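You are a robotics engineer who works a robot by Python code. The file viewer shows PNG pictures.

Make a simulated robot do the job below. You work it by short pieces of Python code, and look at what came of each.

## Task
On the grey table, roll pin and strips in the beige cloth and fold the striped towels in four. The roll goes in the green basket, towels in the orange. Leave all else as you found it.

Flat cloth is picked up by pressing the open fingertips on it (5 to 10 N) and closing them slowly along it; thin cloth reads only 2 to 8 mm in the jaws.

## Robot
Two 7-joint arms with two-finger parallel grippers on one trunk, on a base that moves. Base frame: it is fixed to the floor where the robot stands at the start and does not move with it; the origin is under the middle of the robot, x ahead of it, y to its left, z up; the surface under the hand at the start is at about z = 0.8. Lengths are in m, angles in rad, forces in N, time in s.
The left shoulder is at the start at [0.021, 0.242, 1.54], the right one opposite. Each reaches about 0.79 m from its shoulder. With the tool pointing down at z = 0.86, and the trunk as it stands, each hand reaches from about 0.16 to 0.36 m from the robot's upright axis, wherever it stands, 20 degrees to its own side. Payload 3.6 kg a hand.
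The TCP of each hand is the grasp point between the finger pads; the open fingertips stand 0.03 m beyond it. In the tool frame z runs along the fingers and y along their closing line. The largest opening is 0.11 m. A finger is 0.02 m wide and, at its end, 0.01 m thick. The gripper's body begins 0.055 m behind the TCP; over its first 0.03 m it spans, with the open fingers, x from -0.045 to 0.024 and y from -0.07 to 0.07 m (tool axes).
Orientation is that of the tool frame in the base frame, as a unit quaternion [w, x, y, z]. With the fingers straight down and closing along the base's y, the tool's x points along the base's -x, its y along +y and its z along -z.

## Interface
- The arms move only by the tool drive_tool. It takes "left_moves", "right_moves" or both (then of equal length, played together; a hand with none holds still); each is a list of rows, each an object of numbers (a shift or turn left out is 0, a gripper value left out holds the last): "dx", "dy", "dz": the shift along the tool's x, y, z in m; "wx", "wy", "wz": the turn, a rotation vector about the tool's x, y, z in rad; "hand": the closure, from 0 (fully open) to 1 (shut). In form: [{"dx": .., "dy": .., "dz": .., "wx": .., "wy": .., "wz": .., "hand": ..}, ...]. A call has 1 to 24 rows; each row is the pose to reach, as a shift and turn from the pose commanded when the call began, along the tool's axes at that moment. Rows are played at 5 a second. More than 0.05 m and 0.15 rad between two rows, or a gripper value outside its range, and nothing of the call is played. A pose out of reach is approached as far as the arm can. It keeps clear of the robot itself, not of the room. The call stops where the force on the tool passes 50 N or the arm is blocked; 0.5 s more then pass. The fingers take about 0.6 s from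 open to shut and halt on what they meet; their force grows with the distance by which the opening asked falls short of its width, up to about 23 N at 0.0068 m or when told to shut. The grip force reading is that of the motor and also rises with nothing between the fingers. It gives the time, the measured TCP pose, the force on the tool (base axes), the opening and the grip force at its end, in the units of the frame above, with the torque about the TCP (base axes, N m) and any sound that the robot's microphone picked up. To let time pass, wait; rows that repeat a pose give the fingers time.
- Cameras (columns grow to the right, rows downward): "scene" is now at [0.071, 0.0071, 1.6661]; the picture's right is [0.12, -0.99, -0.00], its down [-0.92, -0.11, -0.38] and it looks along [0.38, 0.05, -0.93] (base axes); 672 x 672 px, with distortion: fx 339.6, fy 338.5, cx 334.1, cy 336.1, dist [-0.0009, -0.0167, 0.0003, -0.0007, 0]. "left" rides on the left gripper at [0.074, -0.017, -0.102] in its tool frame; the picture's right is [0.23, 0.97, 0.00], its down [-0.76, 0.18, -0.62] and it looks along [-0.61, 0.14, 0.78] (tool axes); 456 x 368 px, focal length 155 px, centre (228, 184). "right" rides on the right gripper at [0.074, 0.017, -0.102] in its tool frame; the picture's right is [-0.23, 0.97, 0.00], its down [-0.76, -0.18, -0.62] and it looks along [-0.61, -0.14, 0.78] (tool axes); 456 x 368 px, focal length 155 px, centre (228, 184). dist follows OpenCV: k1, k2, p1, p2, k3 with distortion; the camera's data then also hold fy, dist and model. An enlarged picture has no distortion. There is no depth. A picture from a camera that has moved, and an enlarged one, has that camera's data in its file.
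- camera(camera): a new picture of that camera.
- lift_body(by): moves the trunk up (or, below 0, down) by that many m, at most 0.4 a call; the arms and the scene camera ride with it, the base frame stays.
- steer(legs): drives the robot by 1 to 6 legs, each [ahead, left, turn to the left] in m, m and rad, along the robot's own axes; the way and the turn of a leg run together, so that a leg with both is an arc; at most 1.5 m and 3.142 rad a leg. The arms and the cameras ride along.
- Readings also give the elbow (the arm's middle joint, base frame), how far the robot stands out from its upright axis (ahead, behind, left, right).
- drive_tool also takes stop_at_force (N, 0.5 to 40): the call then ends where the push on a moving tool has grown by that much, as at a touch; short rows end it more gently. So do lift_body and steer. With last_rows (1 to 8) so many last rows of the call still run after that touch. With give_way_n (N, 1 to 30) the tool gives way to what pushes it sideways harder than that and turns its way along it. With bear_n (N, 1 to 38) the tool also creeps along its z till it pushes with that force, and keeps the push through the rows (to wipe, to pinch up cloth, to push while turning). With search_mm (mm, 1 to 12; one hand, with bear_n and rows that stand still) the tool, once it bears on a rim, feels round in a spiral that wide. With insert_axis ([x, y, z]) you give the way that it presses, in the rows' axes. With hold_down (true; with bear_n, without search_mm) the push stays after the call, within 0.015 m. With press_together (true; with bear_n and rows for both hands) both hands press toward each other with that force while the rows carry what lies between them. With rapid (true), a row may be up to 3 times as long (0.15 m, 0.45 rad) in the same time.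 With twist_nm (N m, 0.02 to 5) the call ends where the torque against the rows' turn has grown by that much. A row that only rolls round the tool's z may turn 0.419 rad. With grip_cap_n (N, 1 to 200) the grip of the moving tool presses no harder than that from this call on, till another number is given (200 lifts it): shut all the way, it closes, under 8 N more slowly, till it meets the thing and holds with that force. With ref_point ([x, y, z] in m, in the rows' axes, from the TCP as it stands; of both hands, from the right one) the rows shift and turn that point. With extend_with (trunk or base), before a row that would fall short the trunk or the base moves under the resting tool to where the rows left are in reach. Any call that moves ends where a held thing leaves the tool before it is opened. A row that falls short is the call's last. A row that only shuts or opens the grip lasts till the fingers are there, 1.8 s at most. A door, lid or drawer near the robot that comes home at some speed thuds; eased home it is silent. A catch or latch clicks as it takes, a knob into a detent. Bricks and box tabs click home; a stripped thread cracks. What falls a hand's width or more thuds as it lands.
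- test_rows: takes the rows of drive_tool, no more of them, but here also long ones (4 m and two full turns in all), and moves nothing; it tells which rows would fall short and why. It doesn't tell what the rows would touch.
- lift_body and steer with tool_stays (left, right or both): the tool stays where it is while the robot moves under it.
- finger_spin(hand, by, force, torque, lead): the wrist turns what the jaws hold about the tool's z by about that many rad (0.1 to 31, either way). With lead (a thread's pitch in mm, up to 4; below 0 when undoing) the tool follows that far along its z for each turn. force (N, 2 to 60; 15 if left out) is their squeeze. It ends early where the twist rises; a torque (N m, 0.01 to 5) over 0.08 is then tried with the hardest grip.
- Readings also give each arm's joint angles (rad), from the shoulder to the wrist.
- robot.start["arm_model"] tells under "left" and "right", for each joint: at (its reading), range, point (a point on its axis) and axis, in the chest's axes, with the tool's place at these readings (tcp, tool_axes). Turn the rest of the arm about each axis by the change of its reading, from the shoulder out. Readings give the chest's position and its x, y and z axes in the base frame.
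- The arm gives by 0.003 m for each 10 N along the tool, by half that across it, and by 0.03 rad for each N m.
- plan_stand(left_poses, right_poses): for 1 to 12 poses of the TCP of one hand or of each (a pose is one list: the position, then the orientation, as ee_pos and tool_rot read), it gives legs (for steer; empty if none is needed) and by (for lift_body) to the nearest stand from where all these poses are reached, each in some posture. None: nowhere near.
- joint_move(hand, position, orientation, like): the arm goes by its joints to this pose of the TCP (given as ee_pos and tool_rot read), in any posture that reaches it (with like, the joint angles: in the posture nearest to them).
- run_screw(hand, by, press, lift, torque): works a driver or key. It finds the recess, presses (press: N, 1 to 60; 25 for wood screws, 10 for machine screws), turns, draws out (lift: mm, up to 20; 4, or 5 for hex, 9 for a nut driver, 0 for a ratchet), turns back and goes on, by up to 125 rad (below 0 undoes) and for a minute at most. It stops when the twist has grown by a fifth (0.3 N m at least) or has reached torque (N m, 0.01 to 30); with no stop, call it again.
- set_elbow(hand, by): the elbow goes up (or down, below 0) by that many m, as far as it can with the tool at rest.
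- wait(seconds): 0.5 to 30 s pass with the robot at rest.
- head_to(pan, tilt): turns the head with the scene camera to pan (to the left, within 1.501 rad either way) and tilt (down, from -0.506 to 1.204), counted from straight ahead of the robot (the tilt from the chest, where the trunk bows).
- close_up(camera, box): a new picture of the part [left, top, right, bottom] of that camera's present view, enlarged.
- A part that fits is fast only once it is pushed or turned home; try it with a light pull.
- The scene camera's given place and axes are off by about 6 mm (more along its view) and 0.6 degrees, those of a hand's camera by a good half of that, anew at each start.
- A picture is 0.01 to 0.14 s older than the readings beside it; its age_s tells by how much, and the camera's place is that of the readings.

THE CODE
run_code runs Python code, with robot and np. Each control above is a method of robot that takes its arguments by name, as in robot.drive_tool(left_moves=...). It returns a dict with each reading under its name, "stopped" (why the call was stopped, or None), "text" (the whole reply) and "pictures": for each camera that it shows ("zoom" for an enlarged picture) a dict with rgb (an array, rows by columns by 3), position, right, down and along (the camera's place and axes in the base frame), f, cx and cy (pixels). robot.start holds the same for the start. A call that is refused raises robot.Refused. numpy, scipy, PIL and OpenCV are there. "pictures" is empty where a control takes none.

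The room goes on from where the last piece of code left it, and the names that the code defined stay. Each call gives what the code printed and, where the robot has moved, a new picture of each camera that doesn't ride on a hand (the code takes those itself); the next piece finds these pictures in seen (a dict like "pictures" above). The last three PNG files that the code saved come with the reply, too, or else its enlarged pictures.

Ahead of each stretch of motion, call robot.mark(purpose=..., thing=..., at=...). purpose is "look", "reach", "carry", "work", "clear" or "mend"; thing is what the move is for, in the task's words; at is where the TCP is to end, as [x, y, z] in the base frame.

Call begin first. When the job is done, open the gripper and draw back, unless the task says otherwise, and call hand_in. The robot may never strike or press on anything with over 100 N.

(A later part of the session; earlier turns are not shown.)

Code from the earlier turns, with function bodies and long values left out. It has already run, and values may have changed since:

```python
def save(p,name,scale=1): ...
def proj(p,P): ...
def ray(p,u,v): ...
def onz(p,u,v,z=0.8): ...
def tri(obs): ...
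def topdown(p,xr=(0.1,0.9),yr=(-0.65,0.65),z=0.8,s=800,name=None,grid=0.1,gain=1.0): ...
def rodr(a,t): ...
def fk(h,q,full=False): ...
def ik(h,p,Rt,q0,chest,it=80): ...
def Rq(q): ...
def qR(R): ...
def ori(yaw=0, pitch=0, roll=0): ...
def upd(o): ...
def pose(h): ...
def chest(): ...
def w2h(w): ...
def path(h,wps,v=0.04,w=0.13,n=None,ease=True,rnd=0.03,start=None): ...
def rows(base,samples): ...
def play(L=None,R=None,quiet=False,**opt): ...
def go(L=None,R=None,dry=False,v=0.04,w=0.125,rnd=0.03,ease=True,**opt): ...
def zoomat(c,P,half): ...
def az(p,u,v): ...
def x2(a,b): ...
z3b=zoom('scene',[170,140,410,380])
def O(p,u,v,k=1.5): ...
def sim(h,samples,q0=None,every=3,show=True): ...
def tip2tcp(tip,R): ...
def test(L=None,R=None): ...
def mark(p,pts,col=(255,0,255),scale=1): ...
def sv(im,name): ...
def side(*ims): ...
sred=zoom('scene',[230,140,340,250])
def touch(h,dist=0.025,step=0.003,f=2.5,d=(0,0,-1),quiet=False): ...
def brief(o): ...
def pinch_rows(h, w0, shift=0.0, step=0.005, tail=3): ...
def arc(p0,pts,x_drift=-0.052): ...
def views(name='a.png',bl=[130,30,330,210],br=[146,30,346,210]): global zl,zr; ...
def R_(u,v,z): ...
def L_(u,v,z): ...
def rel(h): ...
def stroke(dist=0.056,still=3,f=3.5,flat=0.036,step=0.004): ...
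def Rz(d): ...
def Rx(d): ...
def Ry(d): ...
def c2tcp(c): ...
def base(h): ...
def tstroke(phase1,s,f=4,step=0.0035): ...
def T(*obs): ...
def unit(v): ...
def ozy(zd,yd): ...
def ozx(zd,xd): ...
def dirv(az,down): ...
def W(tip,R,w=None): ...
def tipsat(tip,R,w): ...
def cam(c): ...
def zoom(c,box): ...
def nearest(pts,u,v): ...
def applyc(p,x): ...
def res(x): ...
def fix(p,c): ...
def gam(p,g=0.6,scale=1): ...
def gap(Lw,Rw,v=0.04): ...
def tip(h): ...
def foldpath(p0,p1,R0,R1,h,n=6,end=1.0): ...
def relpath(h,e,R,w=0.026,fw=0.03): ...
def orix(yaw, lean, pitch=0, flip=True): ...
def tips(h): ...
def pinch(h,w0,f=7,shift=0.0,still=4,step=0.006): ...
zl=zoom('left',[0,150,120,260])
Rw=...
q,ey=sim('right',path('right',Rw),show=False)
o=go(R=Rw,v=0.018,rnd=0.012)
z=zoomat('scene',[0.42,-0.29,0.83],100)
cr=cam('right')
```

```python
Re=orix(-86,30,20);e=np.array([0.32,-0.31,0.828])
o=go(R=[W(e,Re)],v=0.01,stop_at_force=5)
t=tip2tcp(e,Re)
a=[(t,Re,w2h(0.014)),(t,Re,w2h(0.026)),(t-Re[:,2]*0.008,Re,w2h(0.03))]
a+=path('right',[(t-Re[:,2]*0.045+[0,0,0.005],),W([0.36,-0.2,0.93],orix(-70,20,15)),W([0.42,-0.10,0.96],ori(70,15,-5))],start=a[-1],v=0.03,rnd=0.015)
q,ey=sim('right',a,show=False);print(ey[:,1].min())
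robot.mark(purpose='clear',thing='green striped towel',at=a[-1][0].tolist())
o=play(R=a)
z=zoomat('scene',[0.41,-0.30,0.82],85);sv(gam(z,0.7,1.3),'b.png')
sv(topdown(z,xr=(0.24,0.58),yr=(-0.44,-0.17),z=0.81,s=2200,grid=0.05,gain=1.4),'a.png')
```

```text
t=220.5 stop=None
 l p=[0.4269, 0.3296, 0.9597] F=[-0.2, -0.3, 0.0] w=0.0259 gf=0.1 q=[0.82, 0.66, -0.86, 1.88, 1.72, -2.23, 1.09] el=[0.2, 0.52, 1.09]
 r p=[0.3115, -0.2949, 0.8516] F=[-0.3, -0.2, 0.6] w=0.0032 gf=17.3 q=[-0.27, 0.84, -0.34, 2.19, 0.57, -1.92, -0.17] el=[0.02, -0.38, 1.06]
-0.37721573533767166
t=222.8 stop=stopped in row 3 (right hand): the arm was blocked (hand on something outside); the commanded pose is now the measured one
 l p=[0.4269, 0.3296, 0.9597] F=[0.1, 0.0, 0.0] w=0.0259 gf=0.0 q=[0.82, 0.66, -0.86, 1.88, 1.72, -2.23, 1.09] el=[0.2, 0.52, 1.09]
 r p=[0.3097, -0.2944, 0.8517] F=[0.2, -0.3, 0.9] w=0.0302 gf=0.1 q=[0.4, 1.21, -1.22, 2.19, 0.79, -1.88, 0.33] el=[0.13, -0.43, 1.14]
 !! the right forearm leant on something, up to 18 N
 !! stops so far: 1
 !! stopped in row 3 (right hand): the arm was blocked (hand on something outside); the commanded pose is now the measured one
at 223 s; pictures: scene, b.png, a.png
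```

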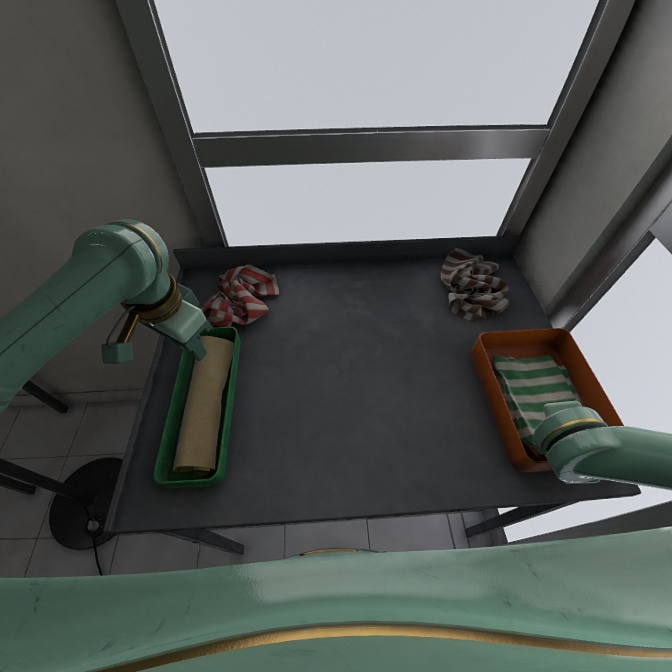

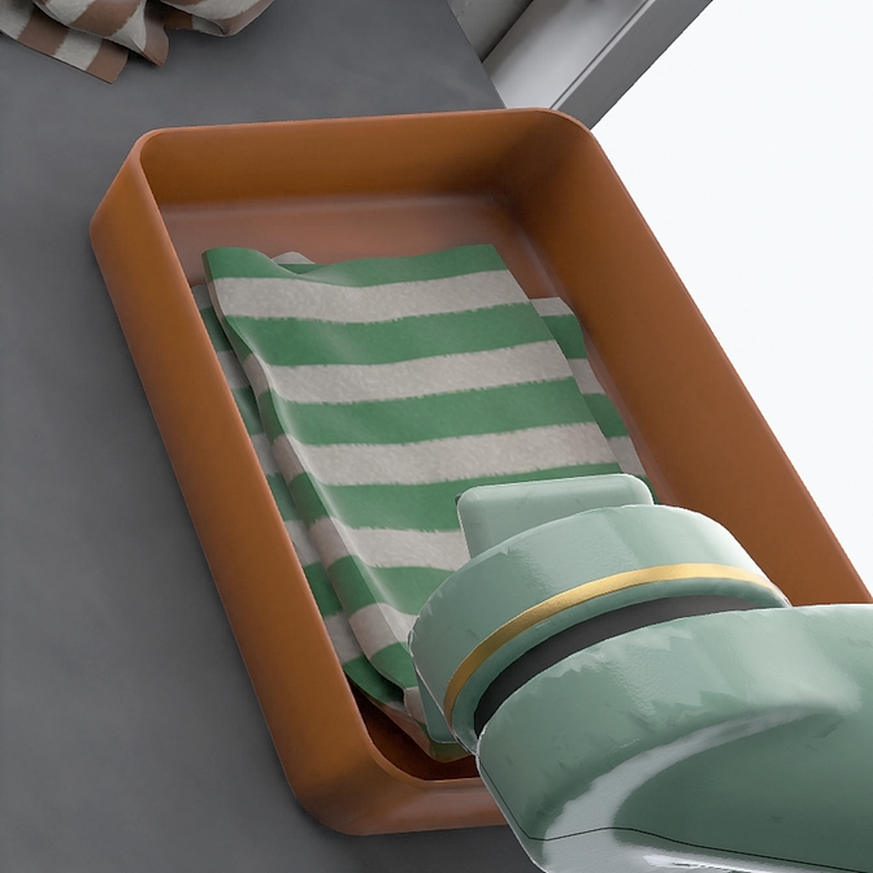

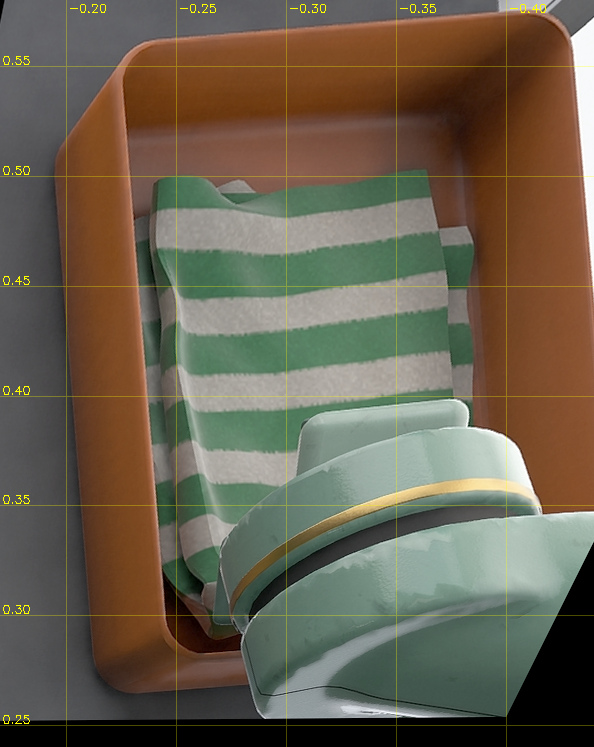

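```python
robot.mark(purpose='mend',thing='right elbow at the window frame',at=pose('right')[0].tolist())
o=robot.steer(legs=[[0.0,0.06,0.0]],tool_stays='right');upd(o);brief(o);print(o['robot x, y, heading'],o['stands out'])
```

```text
t=224.7 stop=None
 l p=[0.4231, 0.3893, 0.9597] F=[0.2, -0.3, 0.1] w=0.0259 gf=0.0 q=[0.82, 0.66, -0.86, 1.88, 1.72, -2.23, 1.09] el=[0.2, 0.58, 1.09]
 r p=[0.3095, -0.2948, 0.8515] F=[-0.2, -0.3, 0.6] w=0.0302 gf=0.1 q=[0.39, 1.36, -1.22, 2.12, 0.7, -1.6, 0.2] el=[0.11, -0.38, 1.18]
 !! stops so far: 1
[-0.0085, 0.1504, 0.065] [0.5, 0.29, 0.49, 0.61]
at 225 s; pictures: scene
```

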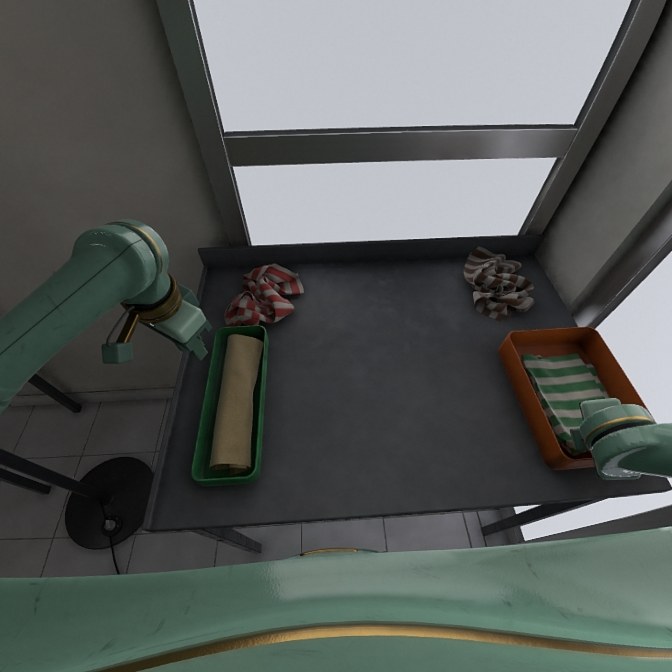

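```python
t,Re=pose('right')
Rw=[(t-Re[:,2]*0.03+[0,0,0.012],Re),W([0.34,-0.26,0.915],orix(-80,26,15)),W([0.44,-0.08,0.96],ori(70,15,-5))]
go(R=Rw,dry=True)
robot.mark(purpose='clear',thing='green striped towel',at=Rw[-1][0].tolist())
o=go(R=Rw,v=0.03,rnd=0.012)
z=zoomat('scene',[0.41,-0.30,0.82],85);sv(gam(z,0.7,1.3),'b.png')
sv(topdown(z,xr=(0.24,0.58),yr=(-0.44,-0.17),z=0.81,s=2200,grid=0.05,gain=1.4),'a.png')
```

```text
10 rows
TEST: every row is in reach
t=227.9 stop=None
 l p=[0.4232, 0.3896, 0.9597] F=[0.1, -0.6, 0.3] w=0.0259 gf=0.0 q=[0.82, 0.66, -0.86, 1.88, 1.72, -2.23, 1.09] el=[0.2, 0.58, 1.09]
 r p=[0.4324, -0.0771, 0.9898] F=[-0.4, -0.6, 0.3] w=0.0302 gf=0.1 q=[0.89, 0.9, -0.98, 2.13, 1.62, -2.13, 0.58] el=[0.23, -0.3, 1.13]
 !! stops so far: 1
at 228 s; pictures: scene, b.png, a.png
```

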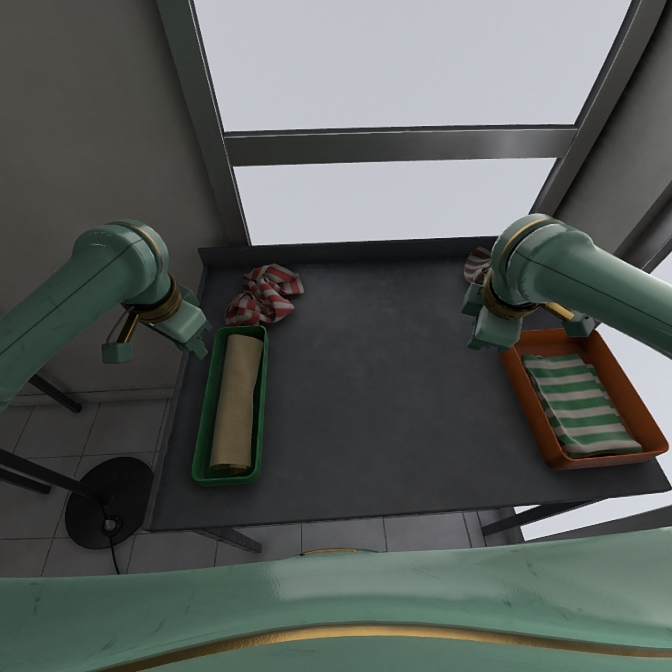

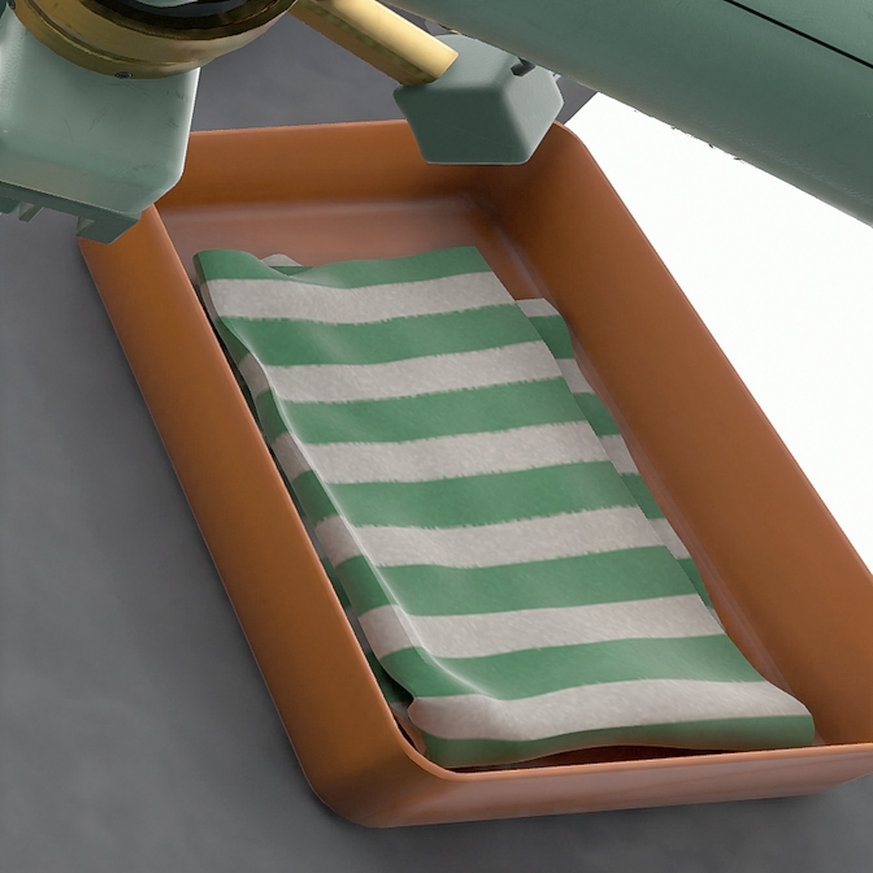

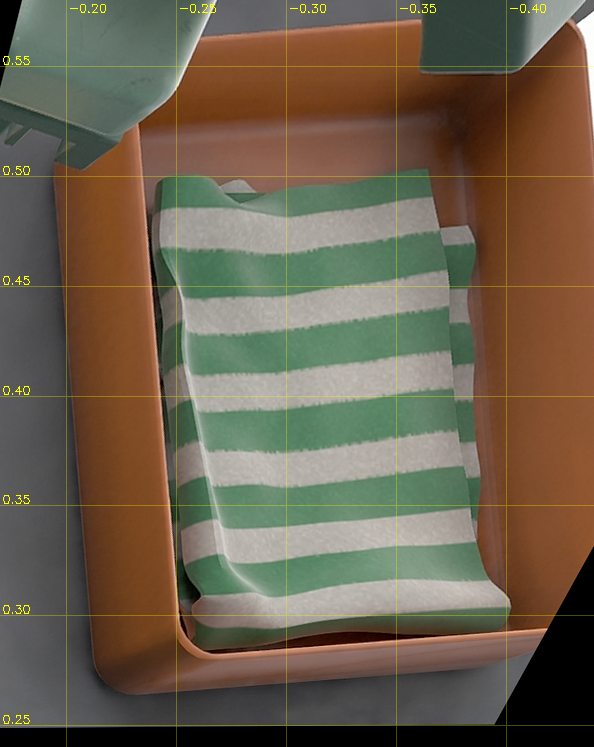

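```python
z2=zoomat('scene',[0.46,-0.35,0.81],32);sv(gam(z2,0.7,1),'a.png')
zred=zoomat('scene',[0.66,0.32,0.82],52);sv(gam(zred,0.8,1.5),'b.png')
zl=zoom('left',[170,110,320,230]);sv(gam(zl,0.7,1.8),'c.png')
```

```text
at 228 s; pictures: a.png, b.png, c.png
```

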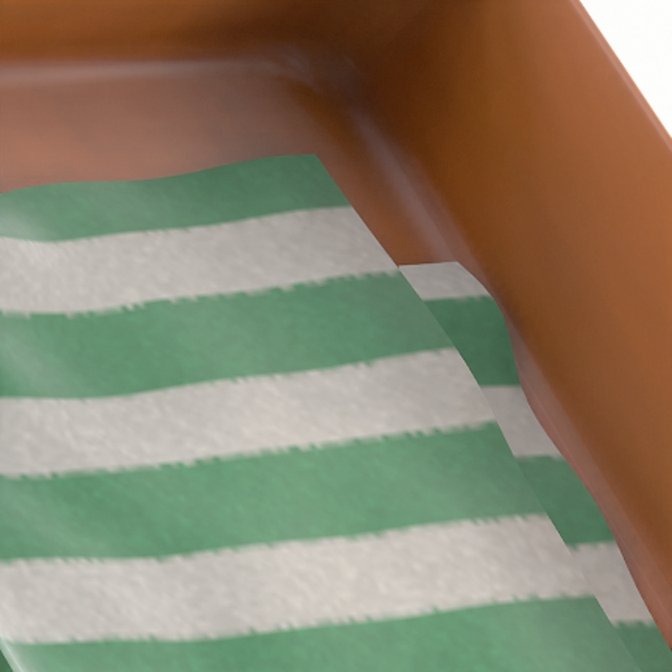

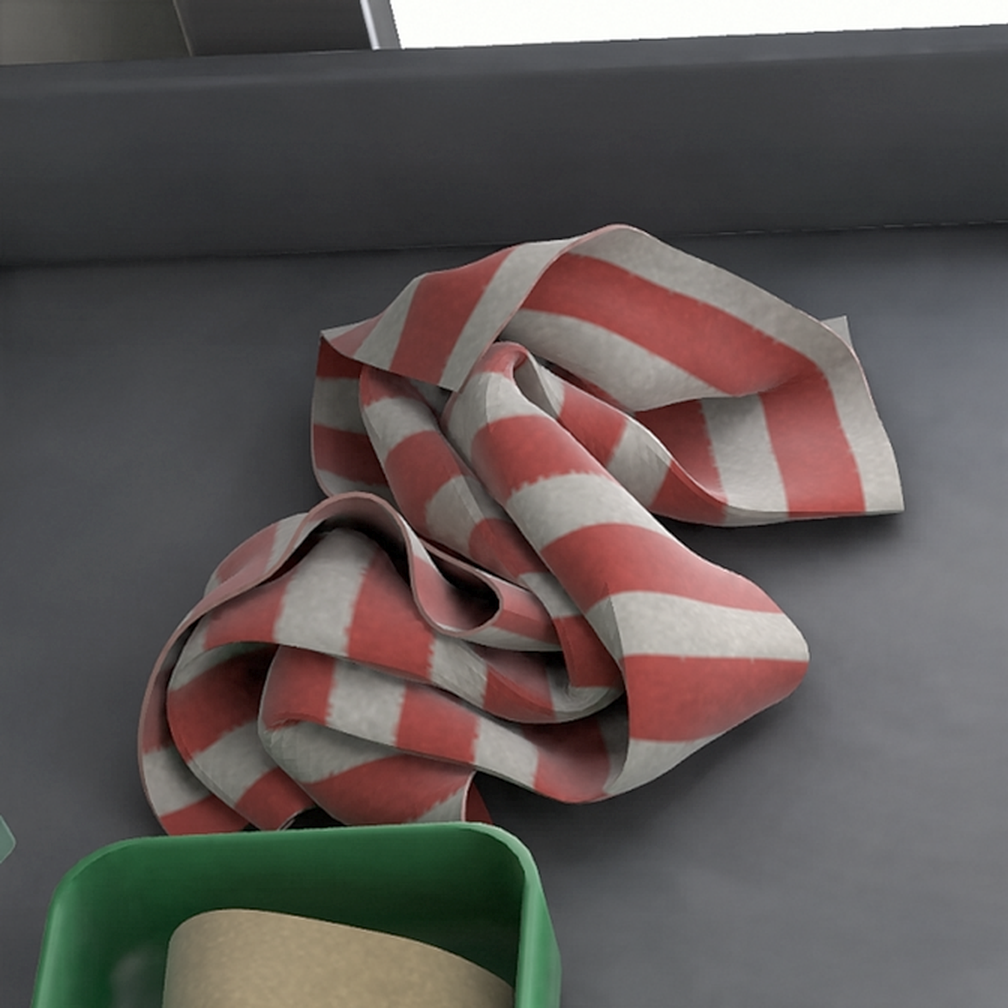

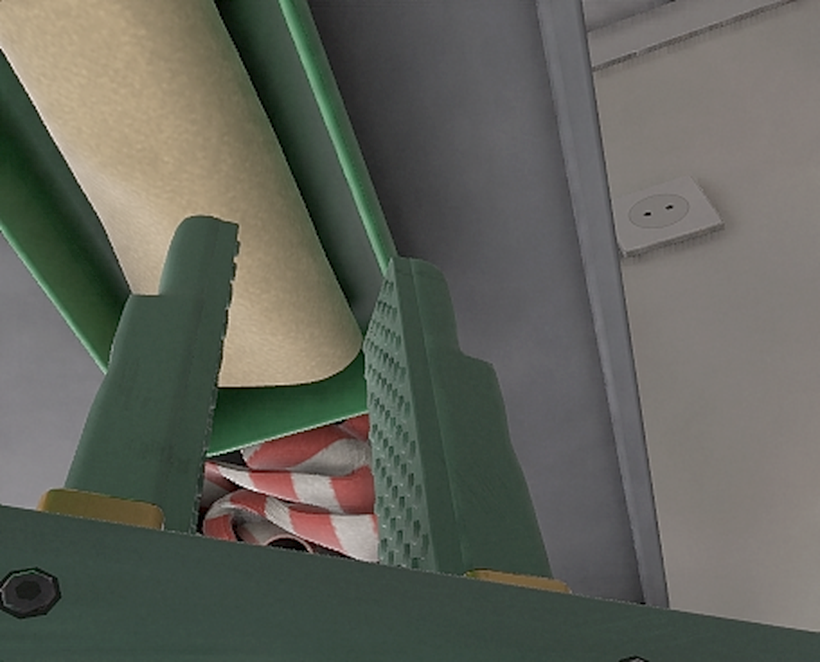

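```python
z3bf=fix(z3b,'scene');sredf=fix(sred,'scene')
sv(gam(sred,0.8,1.5),'a.png')
for zz in(0.83,0.85): print(onz(zred,457/1.5,390/1.5,zz),onz(zred,560/1.5,250/1.5,zz),onz(zred,355/1.5,355/1.5,zz))
T((zred,457,390,1.5),(z3bf,462,154,1.5))
```

```text
[0.6884 0.3336 0.83  ] [0.7384 0.3142 0.83  ] [0.7001 0.3604 0.83  ]
[0.6685 0.3274 0.85  ] [0.7167 0.3087 0.85  ] [0.6798 0.3533 0.85  ]
[0.6455 0.3202 0.8732] [0.0001 0.0001]
at 228 s; pictures: a.png
```

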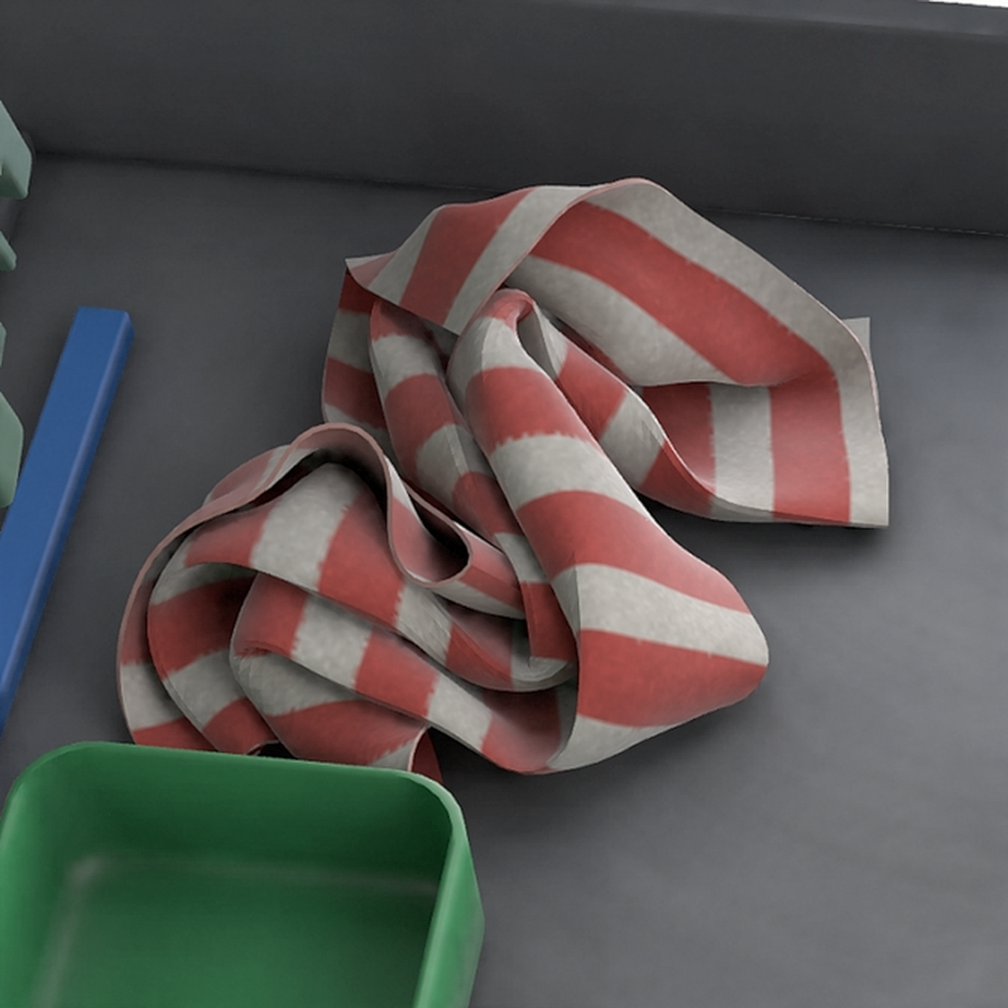

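```python
Rr1=ozx(dirv(-12,38),[0,-1,0])
Lw=[W([0.52,0.37,0.95],ori(25,25)),W([0.60,0.345,0.915],Rr1,0.036)]
sim('left',path('left',Lw),every=6);t=go(L=Lw,dry=True)
if 'every row' in t:
    robot.mark(purpose='reach',thing='red striped towel',at=Lw[-1][0].tolist())
    o=go(L=Lw)
    zl=zoom('left',[130,40,320,200]);sv(gam(zl,0.7,2),'a.png')
    zb1=zoomat('scene',[0.69,-0.25,0.82],52);sv(gam(zb1,0.7,1.4),'b.png')
```

```text
l 0 [0.429 0.388 0.961] el [0.2  0.58 1.09] q [ 0.82  0.66 -0.84  1.87  1.69 -2.21  1.12] err 0.0002
l 6 [0.487 0.375 0.973] el [0.21 0.56 1.07] q [ 0.78  0.56 -0.75  1.82  1.35 -2.01  1.58] err 0.0000
l 12 [0.536 0.362 0.959] el [0.19 0.53 1.04] q [ 0.66  0.46 -0.62  1.72  0.98 -1.61  1.91] err 0.0000
l 18 [0.574 0.351 0.935] el [0.16 0.48 1.  ] q [ 0.51  0.3  -0.47  1.6   0.59 -1.14  2.2 ] err 0.0000
l 19 [0.577 0.35  0.933] el [0.16 0.48 1.  ] q [ 0.5   0.28 -0.46  1.59  0.56 -1.11  2.22] err 0.0002
21 rows
TEST: every row is in reach
t=232.4 stop=None
 l p=[0.5767, 0.3502, 0.9328] F=[0.4, -0.5, -0.3] w=0.0351 gf=0.0 q=[0.5, 0.28, -0.44, 1.59, 0.56, -1.12, 2.22] el=[0.16, 0.48, 1.0]
 r p=[0.4322, -0.0775, 0.9898] F=[-0.4, -0.5, 0.5] w=0.0302 gf=0.0 q=[0.89, 0.9, -0.98, 2.13, 1.61, -2.13, 0.58] el=[0.23, -0.3, 1.13]
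 !! stops so far: 1
at 232 s; pictures: scene, a.png, b.png
```

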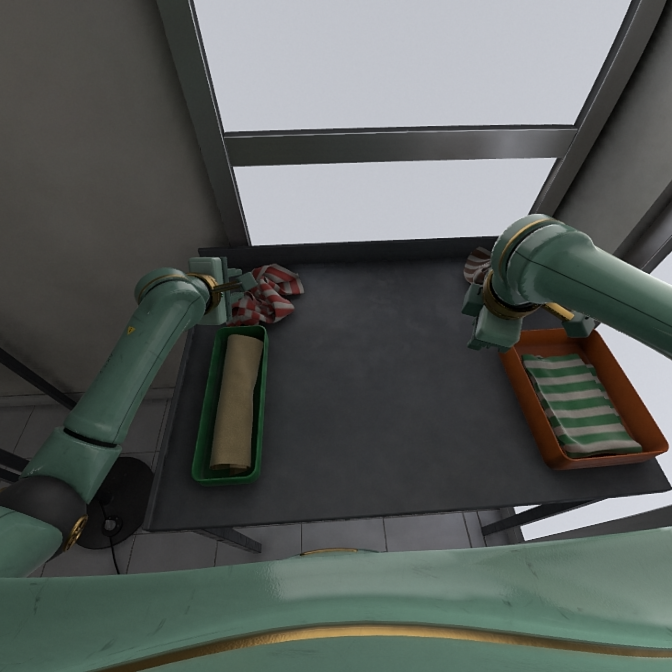

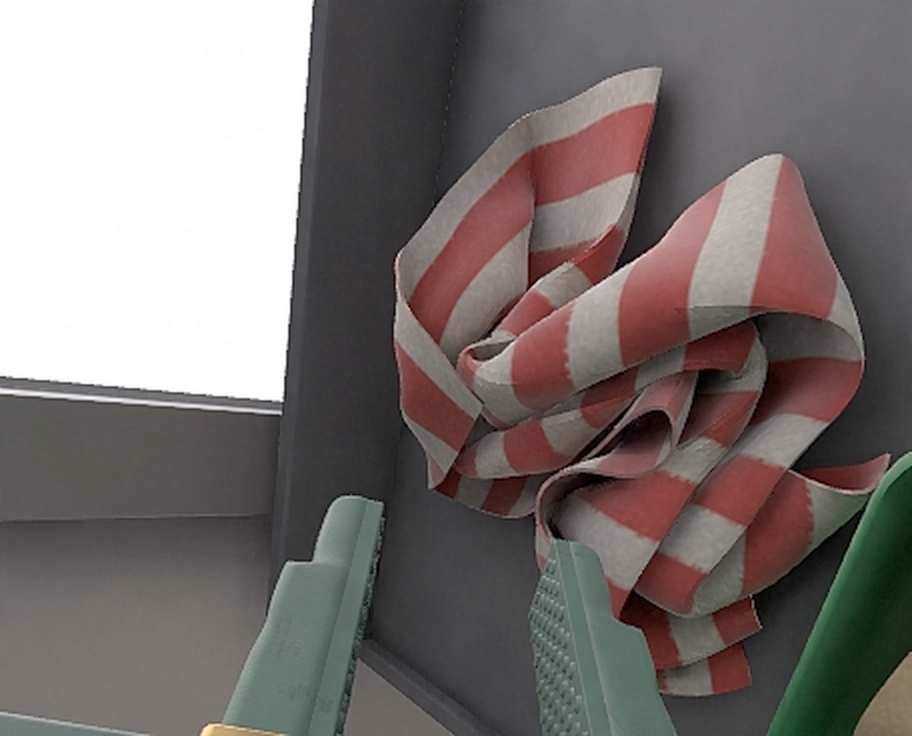

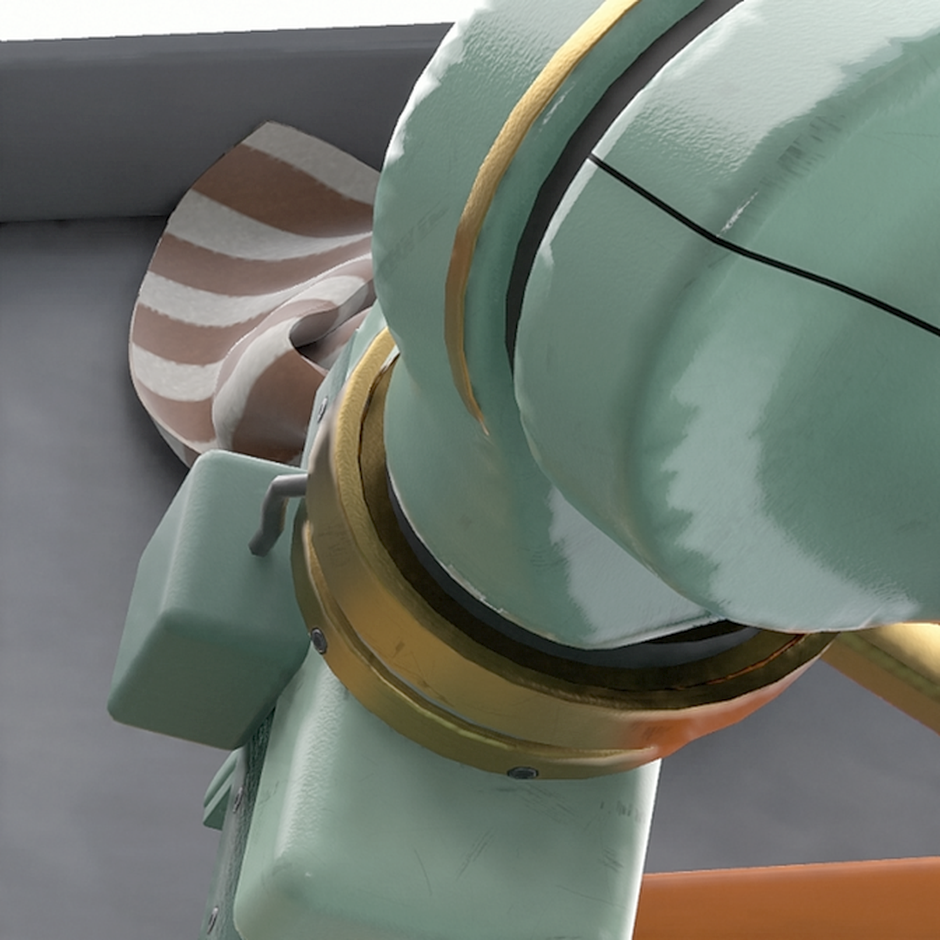

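```python
Br=T((zred,457,390,1.5),(zl,482,407,2))
e_w=T((zred,441,386,1.5),(zl,477,420,2))
e_l=T((zred,392,372,1.5),(zl,461,451,2))
e_l2=T((zred,355,355,1.5),(zl,446,476,2))
arch=T((zred,620,225,1.5),(zl,398,258,2))
loop=T((zred,510,343,1.5),(zl,460,360,2))
loop2=T((zred,455,398,1.5),(zl,487,418,2))
fold=T((zred,903,512,1.5),(zl,661,68,2))
```

```text
[0.6955 0.3359 0.8242] [0.001 0.001]
[0.7057 0.3429 0.8154] [0.0011 0.0011]
[0.6931 0.3508 0.8323] [0.0012 0.0012]
[0.6701 0.3515 0.8593] [0.0015 0.0015]
[0.7299 0.2961 0.8471] [0.0007 0.0007]
[0.7011 0.3218 0.8347] [0.0008 0.0008]
[0.7323 0.3483 0.7842] [0.0009 0.0009]
[0.6858 0.2263 0.7911] [0.0004 0.0004]
at 232 s; pictures: none, as the robot has not moved
```

```python
for zz in(0.803,0.82): print(onz(zl,888/2,456/2,zz),onz(zl,790/2,468/2,zz),onz(zl,860/2,492/2,zz),onz(zl,760/2,630/2,zz),onz(zl,750/2,685/2,zz))
zl3=zoom('left',[270,110,350,200]);sv(gam(zl3,0.6,2),'a.png')
cr=cam('right');sv(gam(cr,0.7,2),'b.png')
```

```text
[0.5659 0.311  0.803 ] [0.589  0.3221 0.803 ] [0.5682 0.3217 0.803 ] [0.5766 0.3689 0.803 ] [0.5719 0.3863 0.803 ]
[0.5606 0.3097 0.82  ] [0.5818 0.3199 0.82  ] [0.5627 0.3195 0.82  ] [0.5704 0.3629 0.82  ] [0.5661 0.3789 0.82  ]
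at 232 s; pictures: a.png, b.png
```

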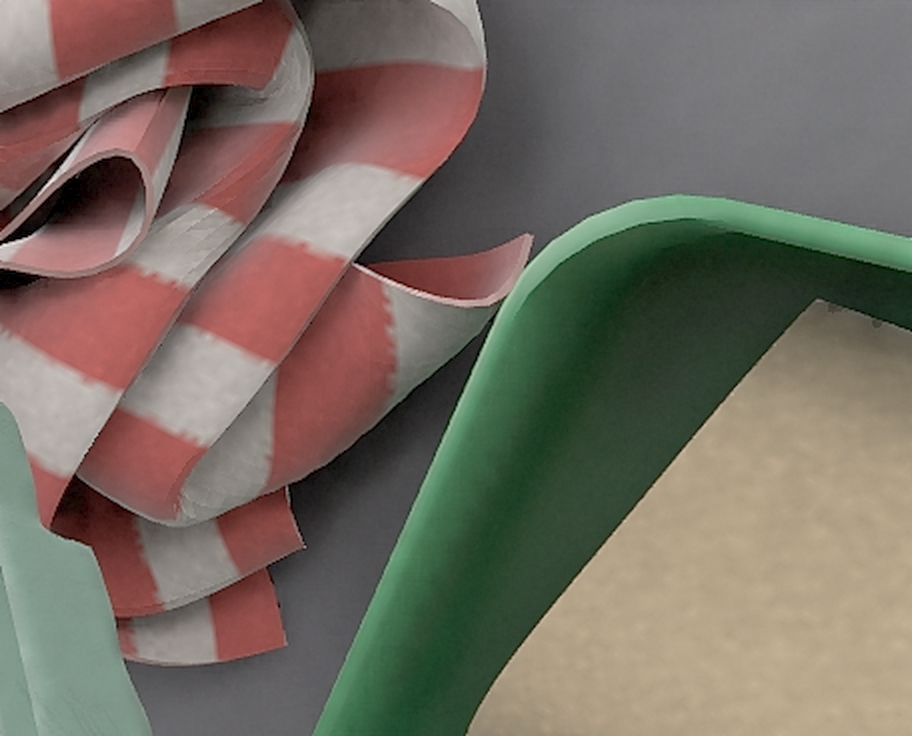

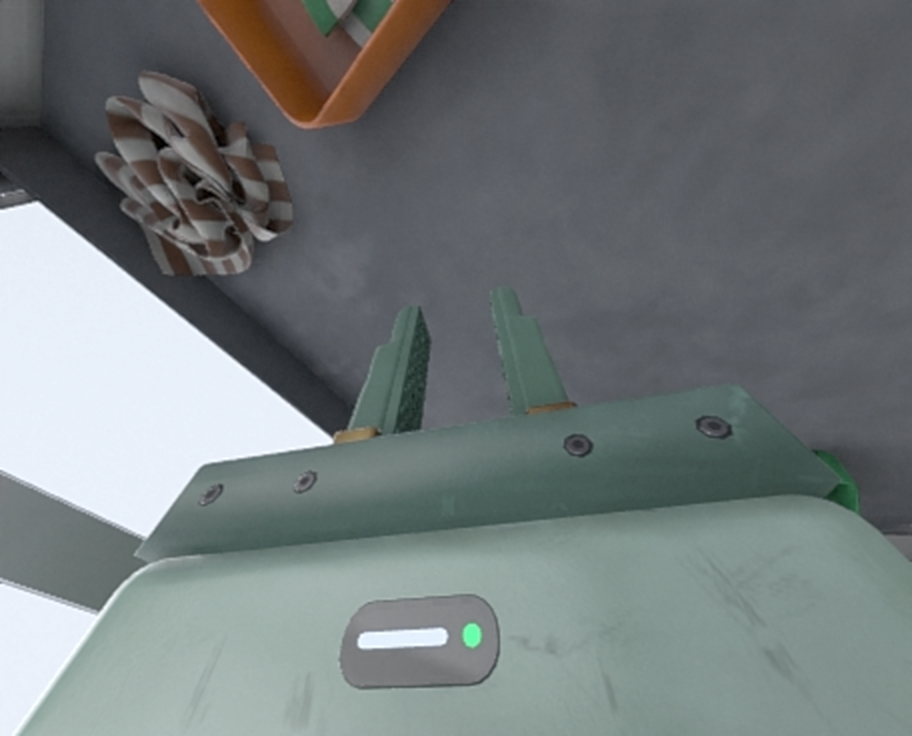

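```python
print([onz(zred,u/1.5,v/1.5,h) for u,v,h in[(808,660,.82),(720,580,.835),(700,760,.815),(622,660,.84)]])
Rr2=ozx(dirv(-8,66),[0,-1,0]);Pr=np.array([0.607,0.277,0.822])
Lw=[W(Pr+[-0.02,0.003,0.07],Rr2,0.06),W(Pr,Rr2)]
t=go(L=Lw,dry=True)
if 'every row' in t:
    robot.mark(purpose='reach',thing='red striped towel',at=Lw[-1][0].tolist())
    o=go(L=Lw,v=0.025,rnd=0.015,quiet=True)
    p,R=pose('left')
    o=play(L=[(p,R,w2h(0.04)),(p,R,w2h(0.02)),(p,R,1.0),(p,R,1.0)],grip_cap_n=200)
    zl=zoom('left',[130,40,320,200]);sv(gam(zl,0.7,1.5),'a.png')
```

```text
[array([0.6113, 0.2426, 0.82  ]), array([0.6227, 0.2626, 0.835 ]), array([0.5851, 0.2661, 0.815 ]), array([0.5938, 0.2817, 0.84  ])]
7 rows
TEST: every row is in reach
t=241.4 stop=None
 l p=[0.595, 0.2787, 0.8492] F=[-0.3, -0.6, 0.8] w=0.0035 gf=7.7 q=[0.79, -0.03, -0.52, 0.94, 0.6, -1.39, 2.34] el=[0.25, 0.38, 1.04]
 r p=[0.4323, -0.0775, 0.9897] F=[-0.4, -0.3, 0.3] w=0.0302 gf=0.0 q=[0.89, 0.9, -0.98, 2.13, 1.62, -2.13, 0.58] el=[0.23, -0.3, 1.13]
 !! stops so far: 1
at 241 s; pictures: scene, a.png
```

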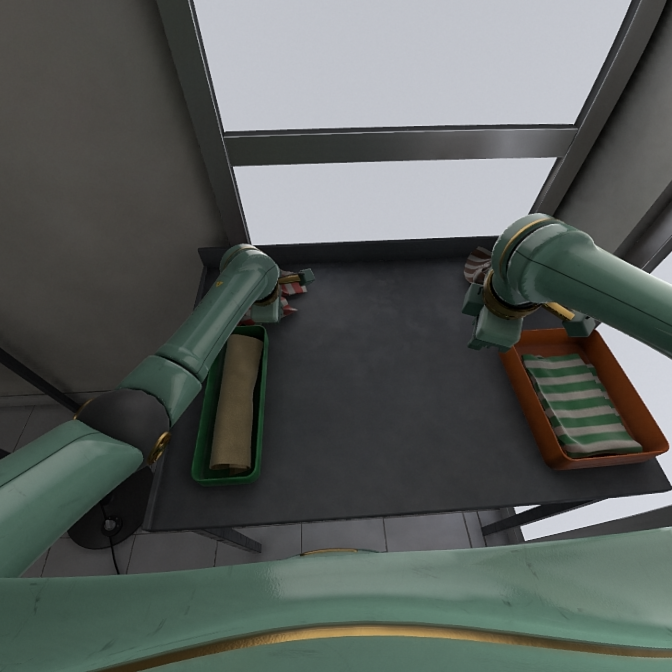

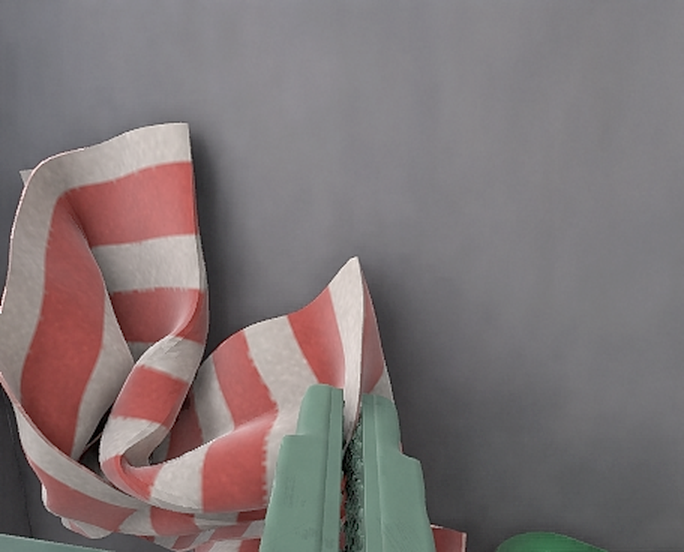

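```python
Lw=[W([0.61,0.25,0.93],ozx(dirv(-10,55),[0,-1,0])),W([0.58,0.16,1.08],ozx(dirv(-20,45),[-0.3,-1,-0.2])),W([0.55,0.13,1.19],ozx(dirv(-25,30),[-0.3,-1,-0.5]))]
Rw=[W([0.41,-0.06,0.97],ozx(dirv(40,25),[0,0,-1]),0.045)]
t=go(L=Lw,R=Rw,dry=True)
if 'every row' in t:
    robot.mark(purpose='work',thing='red striped towel',at=Lw[-1][0].tolist())
    o=go(L=Lw,R=Rw,v=0.03)
    z=zoomat('scene',[0.55,0.13,1.02],110);sv(gam(z,0.7,1.4),'b.png')
    cr=cam('right');sv(gam(cr,0.6,2),'a.png')
```

```text
12 rows
TEST: every row is in reach
t=245.2 stop=None
 l p=[0.5276, 0.1409, 1.2062] F=[0.4, -0.1, 0.2] w=0.0035 gf=7.2 q=[0.93, -0.11, -0.62, 1.87, 0.81, -1.92, 2.21] el=[0.27, 0.36, 1.08]
 r p=[0.3888, -0.0777, 0.9823] F=[-1.6, -2.1, 0.4] w=0.0454 gf=0.0 q=[-0.32, 1.19, -0.22, 2.28, 0.48, -0.3, 0.58] el=[0.05, -0.38, 1.14]
 !! stops so far: 1
at 246 s; pictures: scene, b.png, a.png
```

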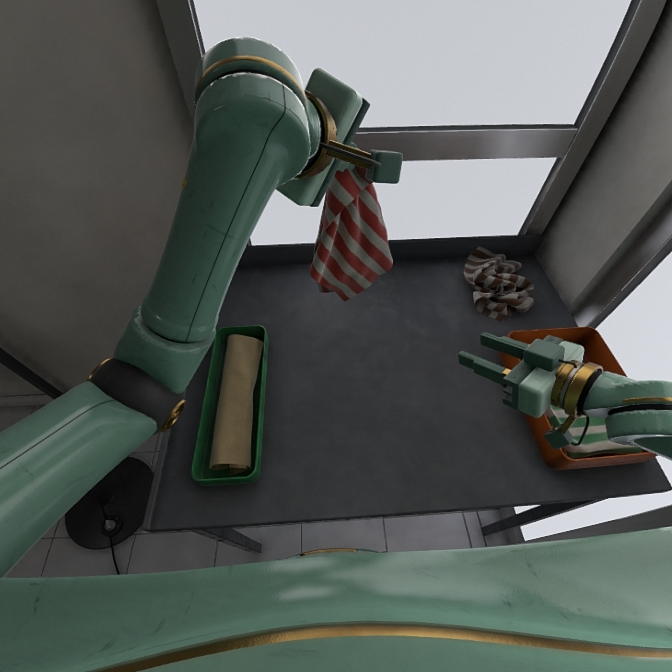

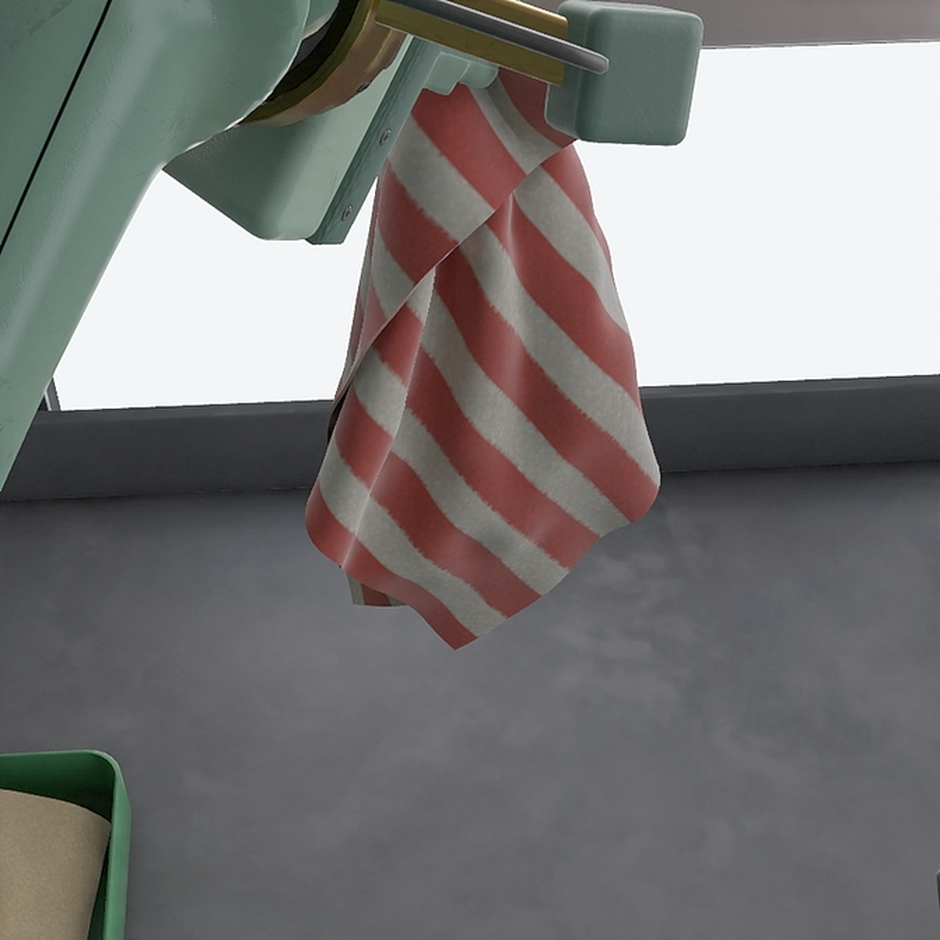

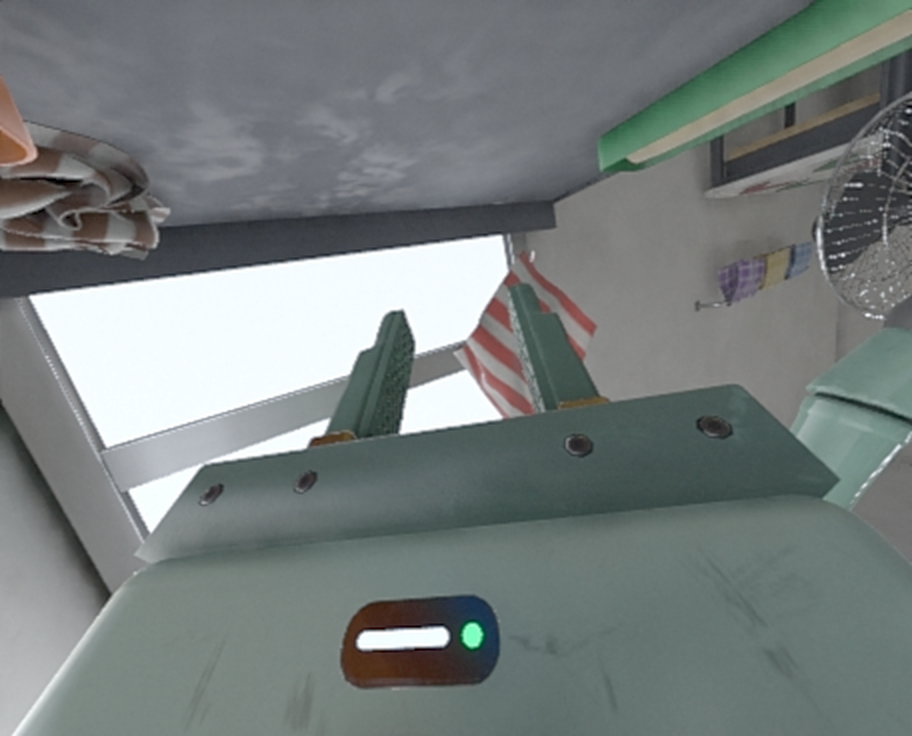

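```python
zr=zoom('right',[215,110,315,200]);sv(gam(zr,0.9,2),'a.png')
zl=cam('left');sv(gam(zl,0.7,2),'b.png')
```

```text
at 248 s; pictures: a.png, b.png
```

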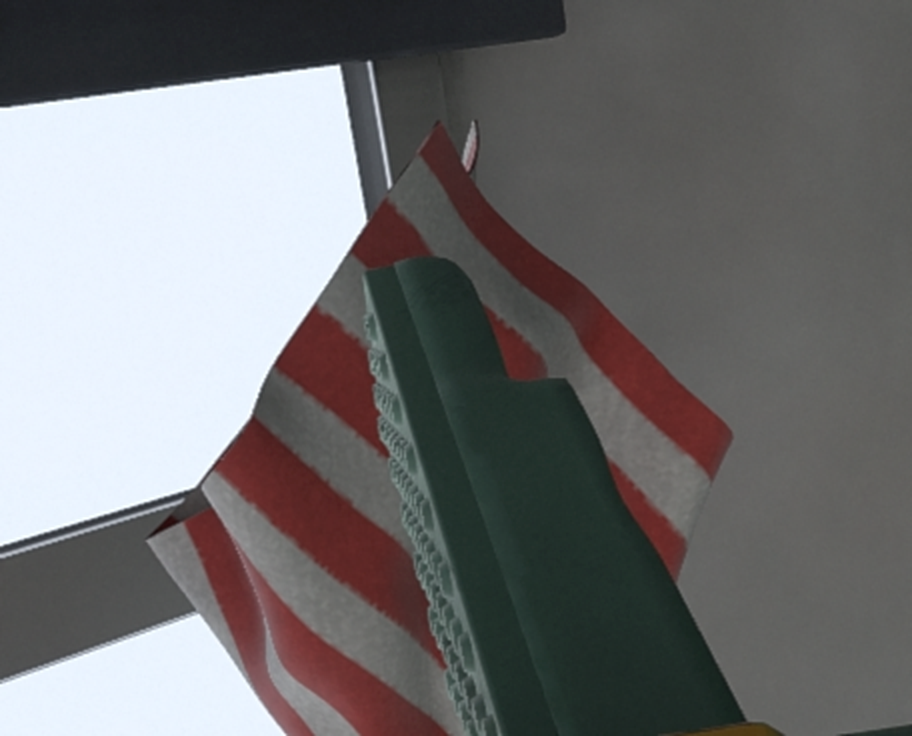

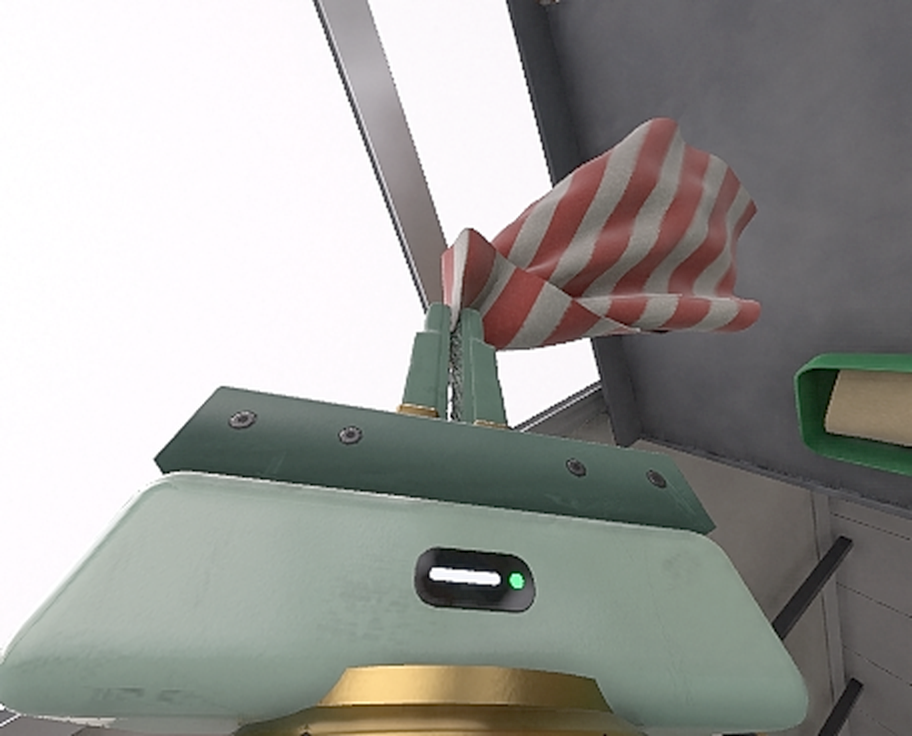

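```python
K=T((z,455,650,1.4),(zr,439,121,2),(zl,757,210,2))
l1=T((z,510,618,1.4),(zr,388,198,2))
l2=T((z,570,573,1.4),(zr,315,305,2))
s1_=T((z,342,566,1.4),(zr,580,285,2))
s2_=T((z,308,530,1.4),(zr,732,435,2))
print(unit(l1-K),unit(s1_-K),unit(np.cross(l1-K,s1_-K)))
```

```text
[0.5418 0.1337 0.9265] [0.0021 0.0016 0.0028]
[0.5408 0.11   0.9449] [0.0009 0.0009]
[0.5474 0.085  0.9674] [0.0002 0.0002]
[0.5383 0.1812 0.9794] [0.0002 0.0002]
[0.5035 0.192  1.0308] [0.0016 0.0016]
[-0.0346 -0.7893  0.613 ] [-0.0489  0.6674  0.7431] [-0.9981 -0.0043 -0.0619]
at 248 s; pictures: none, as the robot has not moved
```

```python
tl=tip('left');Rl=pose('left')[1];dK=np.array([-0.04,0.0,0.07])
Lw=[W(tl+dK,Rl)]
RK=ozx(dirv(62,-12),[0,0,-1]);PK=K+dK+[0,0.006,0.024]
Rw=[W(PK-RK[:,2]*0.075,RK,0.05)]
sim('right',path('right',Rw+[W(PK,RK)]),every=4)
t=go(L=Lw,R=Rw+[W(PK,RK)],dry=True)
if 'every row' in t:
    robot.mark(purpose='reach',thing='red striped towel',at=Rw[-1][0].tolist())
    o=go(L=Lw,R=Rw,v=0.025)
    z=zoomat('scene',PK,70);zr=zoom('right',[170,90,320,210]);zl=cam('left')
    sv(side(mark(z,[K+dK]+tipsat(PK,RK,0.05)),mark(zr,[K+dK]+tipsat(PK,RK,0.05),scale=1.6)),'b.png')
```

```text
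r 0 [ 0.396 -0.064  0.984] el [ 0.06 -0.37  1.13] q [-0.22  1.16 -0.32  2.24  0.47 -0.19  0.52] err 0.0000
r 4 [0.438 0.019 0.995] el [ 0.14 -0.33  1.08] q [ 0.33  0.97 -0.88  1.88  0.25  0.42  0.35] err 0.0000
r 8 [0.488 0.114 1.014] el [ 0.2  -0.25  1.04] q [ 0.59  0.67 -1.02  1.63  0.14  0.5   0.39] err 0.0000
10 rows
TEST: every row is in reach
t=249.5 stop=None
 l p=[0.4877, 0.142, 1.2755] F=[0.1, 0.0, 0.1] w=0.0035 gf=7.5 q=[1.05, -0.2, -0.56, 1.97, 1.04, -2.32, 2.44] el=[0.29, 0.33, 1.12]
 r p=[0.4532, 0.0498, 0.9986] F=[-2.2, -3.5, -0.4] w=0.0483 gf=0.1 q=[0.45, 0.84, -0.97, 1.71, 0.1, 0.65, 0.35] el=[0.16, -0.3, 1.06]
 !! stops so far: 1
at 250 s; pictures: scene, b.png
```

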